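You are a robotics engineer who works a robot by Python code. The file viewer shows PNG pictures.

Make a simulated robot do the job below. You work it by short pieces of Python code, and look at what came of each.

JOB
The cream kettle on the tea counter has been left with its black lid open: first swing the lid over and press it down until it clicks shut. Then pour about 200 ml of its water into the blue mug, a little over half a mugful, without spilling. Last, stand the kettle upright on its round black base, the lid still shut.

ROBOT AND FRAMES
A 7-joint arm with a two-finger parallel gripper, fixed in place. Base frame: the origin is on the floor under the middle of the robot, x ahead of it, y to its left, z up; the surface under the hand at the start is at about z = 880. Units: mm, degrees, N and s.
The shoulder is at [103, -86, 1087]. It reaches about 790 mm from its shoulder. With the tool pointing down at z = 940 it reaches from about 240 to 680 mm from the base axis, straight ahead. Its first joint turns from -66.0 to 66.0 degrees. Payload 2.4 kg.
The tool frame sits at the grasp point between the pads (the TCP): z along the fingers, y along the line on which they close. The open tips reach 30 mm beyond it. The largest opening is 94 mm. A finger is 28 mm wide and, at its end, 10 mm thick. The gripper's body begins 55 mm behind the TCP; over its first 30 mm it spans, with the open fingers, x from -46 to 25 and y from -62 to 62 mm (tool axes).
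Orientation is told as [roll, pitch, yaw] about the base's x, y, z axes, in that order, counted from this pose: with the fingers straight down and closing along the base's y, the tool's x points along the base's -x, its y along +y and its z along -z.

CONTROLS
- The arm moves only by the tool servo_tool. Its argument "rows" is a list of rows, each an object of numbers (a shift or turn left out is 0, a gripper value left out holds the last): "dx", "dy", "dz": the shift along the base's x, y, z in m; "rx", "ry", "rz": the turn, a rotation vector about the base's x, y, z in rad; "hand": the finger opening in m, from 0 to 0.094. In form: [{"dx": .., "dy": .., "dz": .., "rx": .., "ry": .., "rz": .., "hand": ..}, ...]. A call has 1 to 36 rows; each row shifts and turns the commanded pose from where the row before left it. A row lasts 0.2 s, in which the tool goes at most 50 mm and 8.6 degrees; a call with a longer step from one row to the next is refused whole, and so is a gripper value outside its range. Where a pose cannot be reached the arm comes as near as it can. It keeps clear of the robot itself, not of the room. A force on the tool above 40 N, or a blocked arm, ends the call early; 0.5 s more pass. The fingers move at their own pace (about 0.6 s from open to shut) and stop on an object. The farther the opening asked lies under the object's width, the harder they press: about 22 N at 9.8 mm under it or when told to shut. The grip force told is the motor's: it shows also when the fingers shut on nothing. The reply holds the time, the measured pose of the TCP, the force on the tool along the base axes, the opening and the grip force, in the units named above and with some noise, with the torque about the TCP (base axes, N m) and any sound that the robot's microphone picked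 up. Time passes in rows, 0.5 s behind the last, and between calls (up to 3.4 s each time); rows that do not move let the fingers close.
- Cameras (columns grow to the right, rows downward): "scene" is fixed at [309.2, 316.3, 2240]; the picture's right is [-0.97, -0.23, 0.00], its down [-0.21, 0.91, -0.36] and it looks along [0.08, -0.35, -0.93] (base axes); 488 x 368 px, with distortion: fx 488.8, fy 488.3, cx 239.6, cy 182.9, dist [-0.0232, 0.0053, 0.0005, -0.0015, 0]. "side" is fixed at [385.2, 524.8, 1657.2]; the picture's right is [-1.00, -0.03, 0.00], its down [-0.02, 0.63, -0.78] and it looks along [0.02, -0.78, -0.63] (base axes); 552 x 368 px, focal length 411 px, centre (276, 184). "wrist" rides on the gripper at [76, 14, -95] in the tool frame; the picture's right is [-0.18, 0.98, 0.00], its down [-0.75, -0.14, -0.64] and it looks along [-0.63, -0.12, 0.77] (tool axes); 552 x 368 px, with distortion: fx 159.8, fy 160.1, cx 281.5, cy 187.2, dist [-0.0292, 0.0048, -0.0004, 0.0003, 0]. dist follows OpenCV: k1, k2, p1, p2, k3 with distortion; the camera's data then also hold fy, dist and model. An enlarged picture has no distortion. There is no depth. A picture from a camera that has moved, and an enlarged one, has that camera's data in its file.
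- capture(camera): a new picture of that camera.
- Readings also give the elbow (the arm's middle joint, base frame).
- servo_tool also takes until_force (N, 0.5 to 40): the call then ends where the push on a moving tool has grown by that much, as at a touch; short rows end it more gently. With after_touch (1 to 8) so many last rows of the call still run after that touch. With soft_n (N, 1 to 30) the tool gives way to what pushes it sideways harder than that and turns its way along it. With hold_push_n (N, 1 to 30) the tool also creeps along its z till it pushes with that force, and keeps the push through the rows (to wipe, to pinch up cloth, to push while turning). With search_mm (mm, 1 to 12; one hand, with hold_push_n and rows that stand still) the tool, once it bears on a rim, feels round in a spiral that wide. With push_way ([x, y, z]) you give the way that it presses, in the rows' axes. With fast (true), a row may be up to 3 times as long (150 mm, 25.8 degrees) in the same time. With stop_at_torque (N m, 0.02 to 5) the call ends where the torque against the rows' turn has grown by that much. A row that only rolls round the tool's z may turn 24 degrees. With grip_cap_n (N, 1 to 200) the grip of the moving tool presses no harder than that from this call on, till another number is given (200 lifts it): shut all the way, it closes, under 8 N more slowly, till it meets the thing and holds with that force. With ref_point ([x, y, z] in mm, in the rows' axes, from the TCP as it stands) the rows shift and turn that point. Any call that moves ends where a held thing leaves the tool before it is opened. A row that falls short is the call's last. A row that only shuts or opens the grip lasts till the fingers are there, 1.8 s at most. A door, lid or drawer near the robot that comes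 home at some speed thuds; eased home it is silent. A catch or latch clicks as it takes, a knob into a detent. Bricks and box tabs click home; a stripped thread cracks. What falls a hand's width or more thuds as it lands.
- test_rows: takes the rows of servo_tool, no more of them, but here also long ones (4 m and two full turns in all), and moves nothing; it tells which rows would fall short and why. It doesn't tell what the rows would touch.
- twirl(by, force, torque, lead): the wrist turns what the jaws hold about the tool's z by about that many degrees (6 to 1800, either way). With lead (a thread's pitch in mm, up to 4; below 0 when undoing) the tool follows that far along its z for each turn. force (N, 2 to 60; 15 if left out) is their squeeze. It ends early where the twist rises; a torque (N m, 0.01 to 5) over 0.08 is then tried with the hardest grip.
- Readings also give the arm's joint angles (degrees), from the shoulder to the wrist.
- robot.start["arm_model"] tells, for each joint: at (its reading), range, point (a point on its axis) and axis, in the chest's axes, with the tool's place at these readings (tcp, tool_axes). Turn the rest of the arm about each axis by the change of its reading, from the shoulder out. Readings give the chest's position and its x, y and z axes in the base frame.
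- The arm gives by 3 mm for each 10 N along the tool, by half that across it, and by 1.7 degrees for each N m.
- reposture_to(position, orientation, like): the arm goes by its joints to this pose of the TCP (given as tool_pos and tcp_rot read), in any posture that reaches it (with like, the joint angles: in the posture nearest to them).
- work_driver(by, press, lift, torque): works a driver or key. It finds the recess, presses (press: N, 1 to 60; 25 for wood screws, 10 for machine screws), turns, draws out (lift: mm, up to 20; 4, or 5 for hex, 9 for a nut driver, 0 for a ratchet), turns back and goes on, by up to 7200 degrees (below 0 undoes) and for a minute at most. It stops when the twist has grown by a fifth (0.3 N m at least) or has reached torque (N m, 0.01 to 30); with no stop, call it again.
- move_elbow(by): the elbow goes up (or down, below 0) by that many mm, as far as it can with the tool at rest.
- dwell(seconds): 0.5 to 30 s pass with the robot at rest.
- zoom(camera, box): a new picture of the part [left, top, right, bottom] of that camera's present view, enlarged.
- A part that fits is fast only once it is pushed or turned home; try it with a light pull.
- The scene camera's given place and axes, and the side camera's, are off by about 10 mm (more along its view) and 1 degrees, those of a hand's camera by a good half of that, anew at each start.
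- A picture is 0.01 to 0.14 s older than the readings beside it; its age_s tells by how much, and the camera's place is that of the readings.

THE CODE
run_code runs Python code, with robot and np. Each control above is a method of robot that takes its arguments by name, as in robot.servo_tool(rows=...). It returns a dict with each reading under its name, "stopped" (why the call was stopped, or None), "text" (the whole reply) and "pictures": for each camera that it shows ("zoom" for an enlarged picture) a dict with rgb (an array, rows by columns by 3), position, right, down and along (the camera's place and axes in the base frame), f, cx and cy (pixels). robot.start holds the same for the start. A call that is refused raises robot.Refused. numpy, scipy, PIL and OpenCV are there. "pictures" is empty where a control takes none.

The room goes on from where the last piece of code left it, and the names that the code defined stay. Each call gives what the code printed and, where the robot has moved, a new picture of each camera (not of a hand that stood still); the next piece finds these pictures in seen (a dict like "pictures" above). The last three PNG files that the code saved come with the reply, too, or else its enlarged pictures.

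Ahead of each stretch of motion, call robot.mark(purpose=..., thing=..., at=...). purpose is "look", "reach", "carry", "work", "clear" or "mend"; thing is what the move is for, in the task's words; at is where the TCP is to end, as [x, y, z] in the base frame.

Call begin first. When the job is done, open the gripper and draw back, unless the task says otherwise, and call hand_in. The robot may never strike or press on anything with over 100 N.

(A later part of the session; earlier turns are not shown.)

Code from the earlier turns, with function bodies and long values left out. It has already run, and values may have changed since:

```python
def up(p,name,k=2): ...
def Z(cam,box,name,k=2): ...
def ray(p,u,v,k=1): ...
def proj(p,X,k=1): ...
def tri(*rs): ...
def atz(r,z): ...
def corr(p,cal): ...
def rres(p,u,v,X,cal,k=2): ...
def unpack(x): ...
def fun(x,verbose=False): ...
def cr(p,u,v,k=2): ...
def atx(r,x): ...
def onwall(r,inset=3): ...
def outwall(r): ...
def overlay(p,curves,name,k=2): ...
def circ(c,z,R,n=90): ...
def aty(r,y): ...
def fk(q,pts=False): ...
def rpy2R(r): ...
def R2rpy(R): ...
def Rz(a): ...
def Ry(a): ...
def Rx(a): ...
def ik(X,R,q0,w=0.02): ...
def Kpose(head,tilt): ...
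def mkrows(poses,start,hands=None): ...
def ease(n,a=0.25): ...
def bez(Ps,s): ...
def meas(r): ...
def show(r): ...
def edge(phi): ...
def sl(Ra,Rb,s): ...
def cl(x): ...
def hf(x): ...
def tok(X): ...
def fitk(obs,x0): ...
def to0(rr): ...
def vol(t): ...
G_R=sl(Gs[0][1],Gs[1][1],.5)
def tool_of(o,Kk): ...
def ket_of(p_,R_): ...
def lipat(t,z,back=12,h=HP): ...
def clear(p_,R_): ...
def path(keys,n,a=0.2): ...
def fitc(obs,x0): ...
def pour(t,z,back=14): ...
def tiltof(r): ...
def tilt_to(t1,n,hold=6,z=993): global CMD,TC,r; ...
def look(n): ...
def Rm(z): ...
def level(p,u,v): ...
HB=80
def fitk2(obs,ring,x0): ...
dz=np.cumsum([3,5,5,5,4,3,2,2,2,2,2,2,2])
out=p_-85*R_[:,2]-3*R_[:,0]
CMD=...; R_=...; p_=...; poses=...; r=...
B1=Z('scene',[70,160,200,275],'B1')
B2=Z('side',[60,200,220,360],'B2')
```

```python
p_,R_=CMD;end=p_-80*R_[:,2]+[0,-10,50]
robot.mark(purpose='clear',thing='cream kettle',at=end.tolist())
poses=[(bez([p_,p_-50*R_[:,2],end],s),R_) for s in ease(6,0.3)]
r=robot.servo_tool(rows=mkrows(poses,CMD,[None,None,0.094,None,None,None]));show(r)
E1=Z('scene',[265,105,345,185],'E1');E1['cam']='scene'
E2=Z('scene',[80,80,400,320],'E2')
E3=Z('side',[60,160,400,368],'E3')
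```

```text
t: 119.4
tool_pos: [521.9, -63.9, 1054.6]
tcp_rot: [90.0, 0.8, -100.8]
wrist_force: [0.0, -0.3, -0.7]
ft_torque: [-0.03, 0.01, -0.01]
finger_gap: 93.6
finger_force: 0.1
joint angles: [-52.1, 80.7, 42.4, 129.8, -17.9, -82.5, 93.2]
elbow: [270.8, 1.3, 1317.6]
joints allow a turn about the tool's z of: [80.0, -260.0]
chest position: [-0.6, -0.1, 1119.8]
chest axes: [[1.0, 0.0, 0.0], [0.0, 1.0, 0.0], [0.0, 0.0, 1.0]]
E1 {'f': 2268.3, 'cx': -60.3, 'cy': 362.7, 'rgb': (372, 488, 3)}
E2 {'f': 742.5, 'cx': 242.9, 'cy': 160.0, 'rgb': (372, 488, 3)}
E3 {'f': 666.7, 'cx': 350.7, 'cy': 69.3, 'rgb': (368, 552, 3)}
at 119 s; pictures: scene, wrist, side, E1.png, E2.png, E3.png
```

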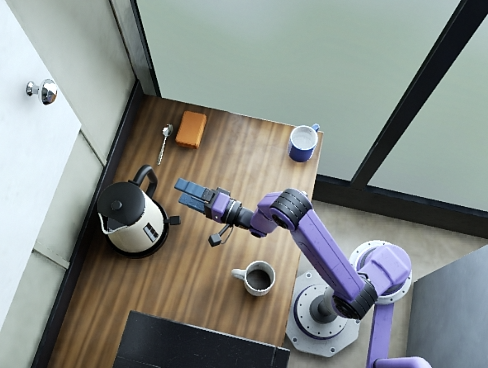

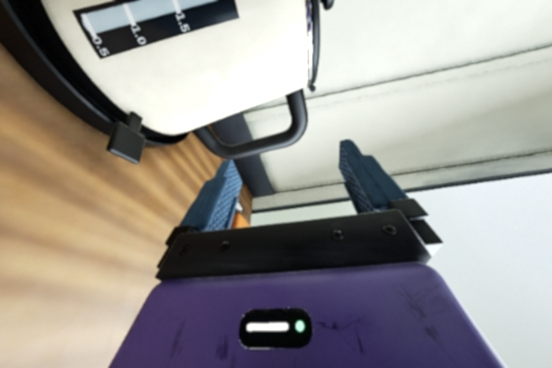

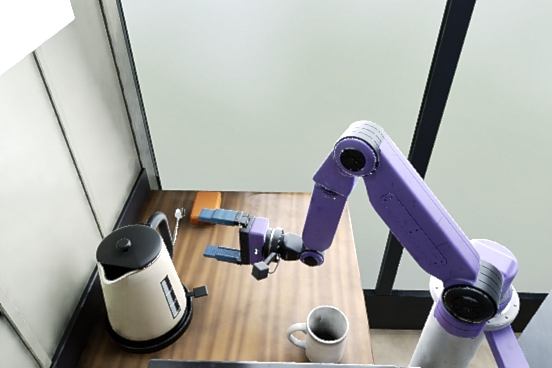

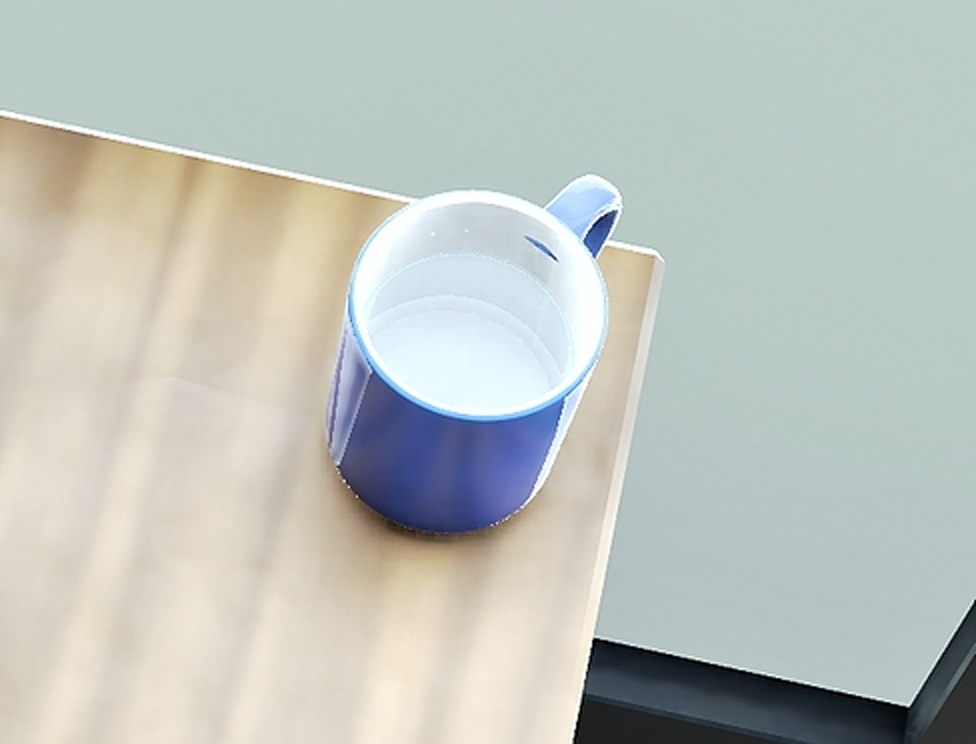

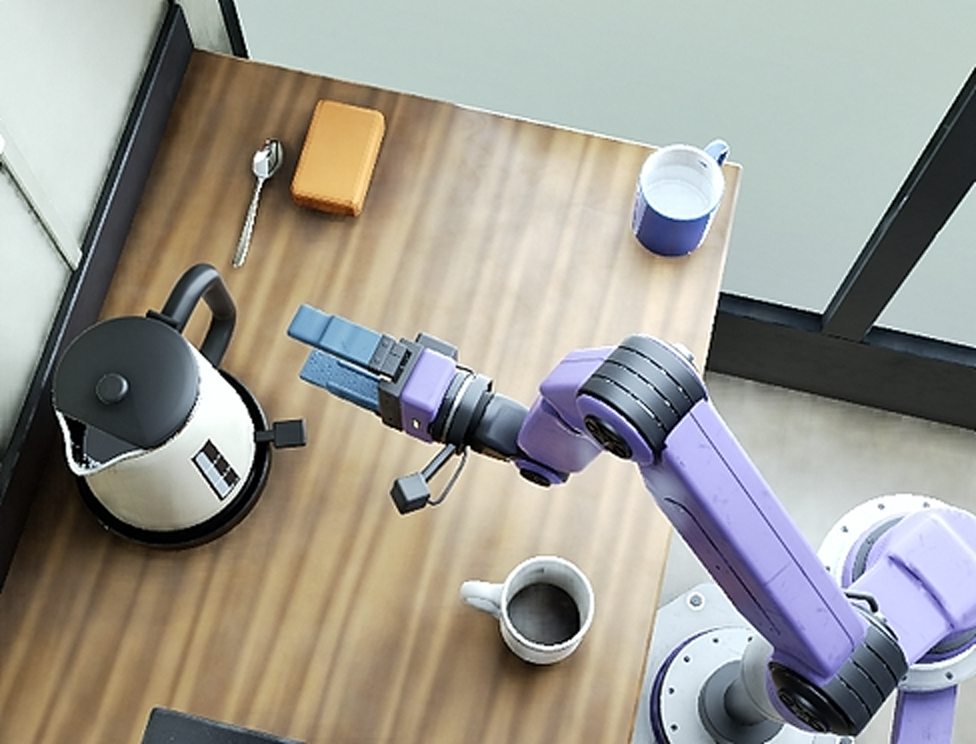

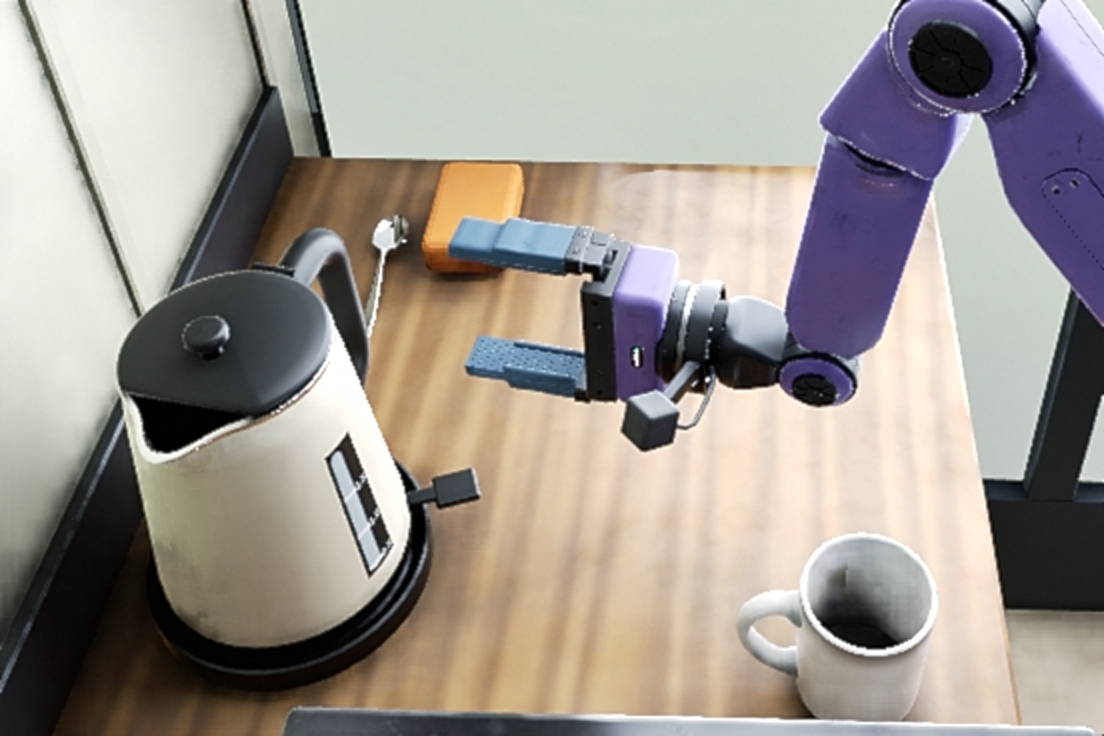

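Request:
hand_in()

```text
Handed in.
```

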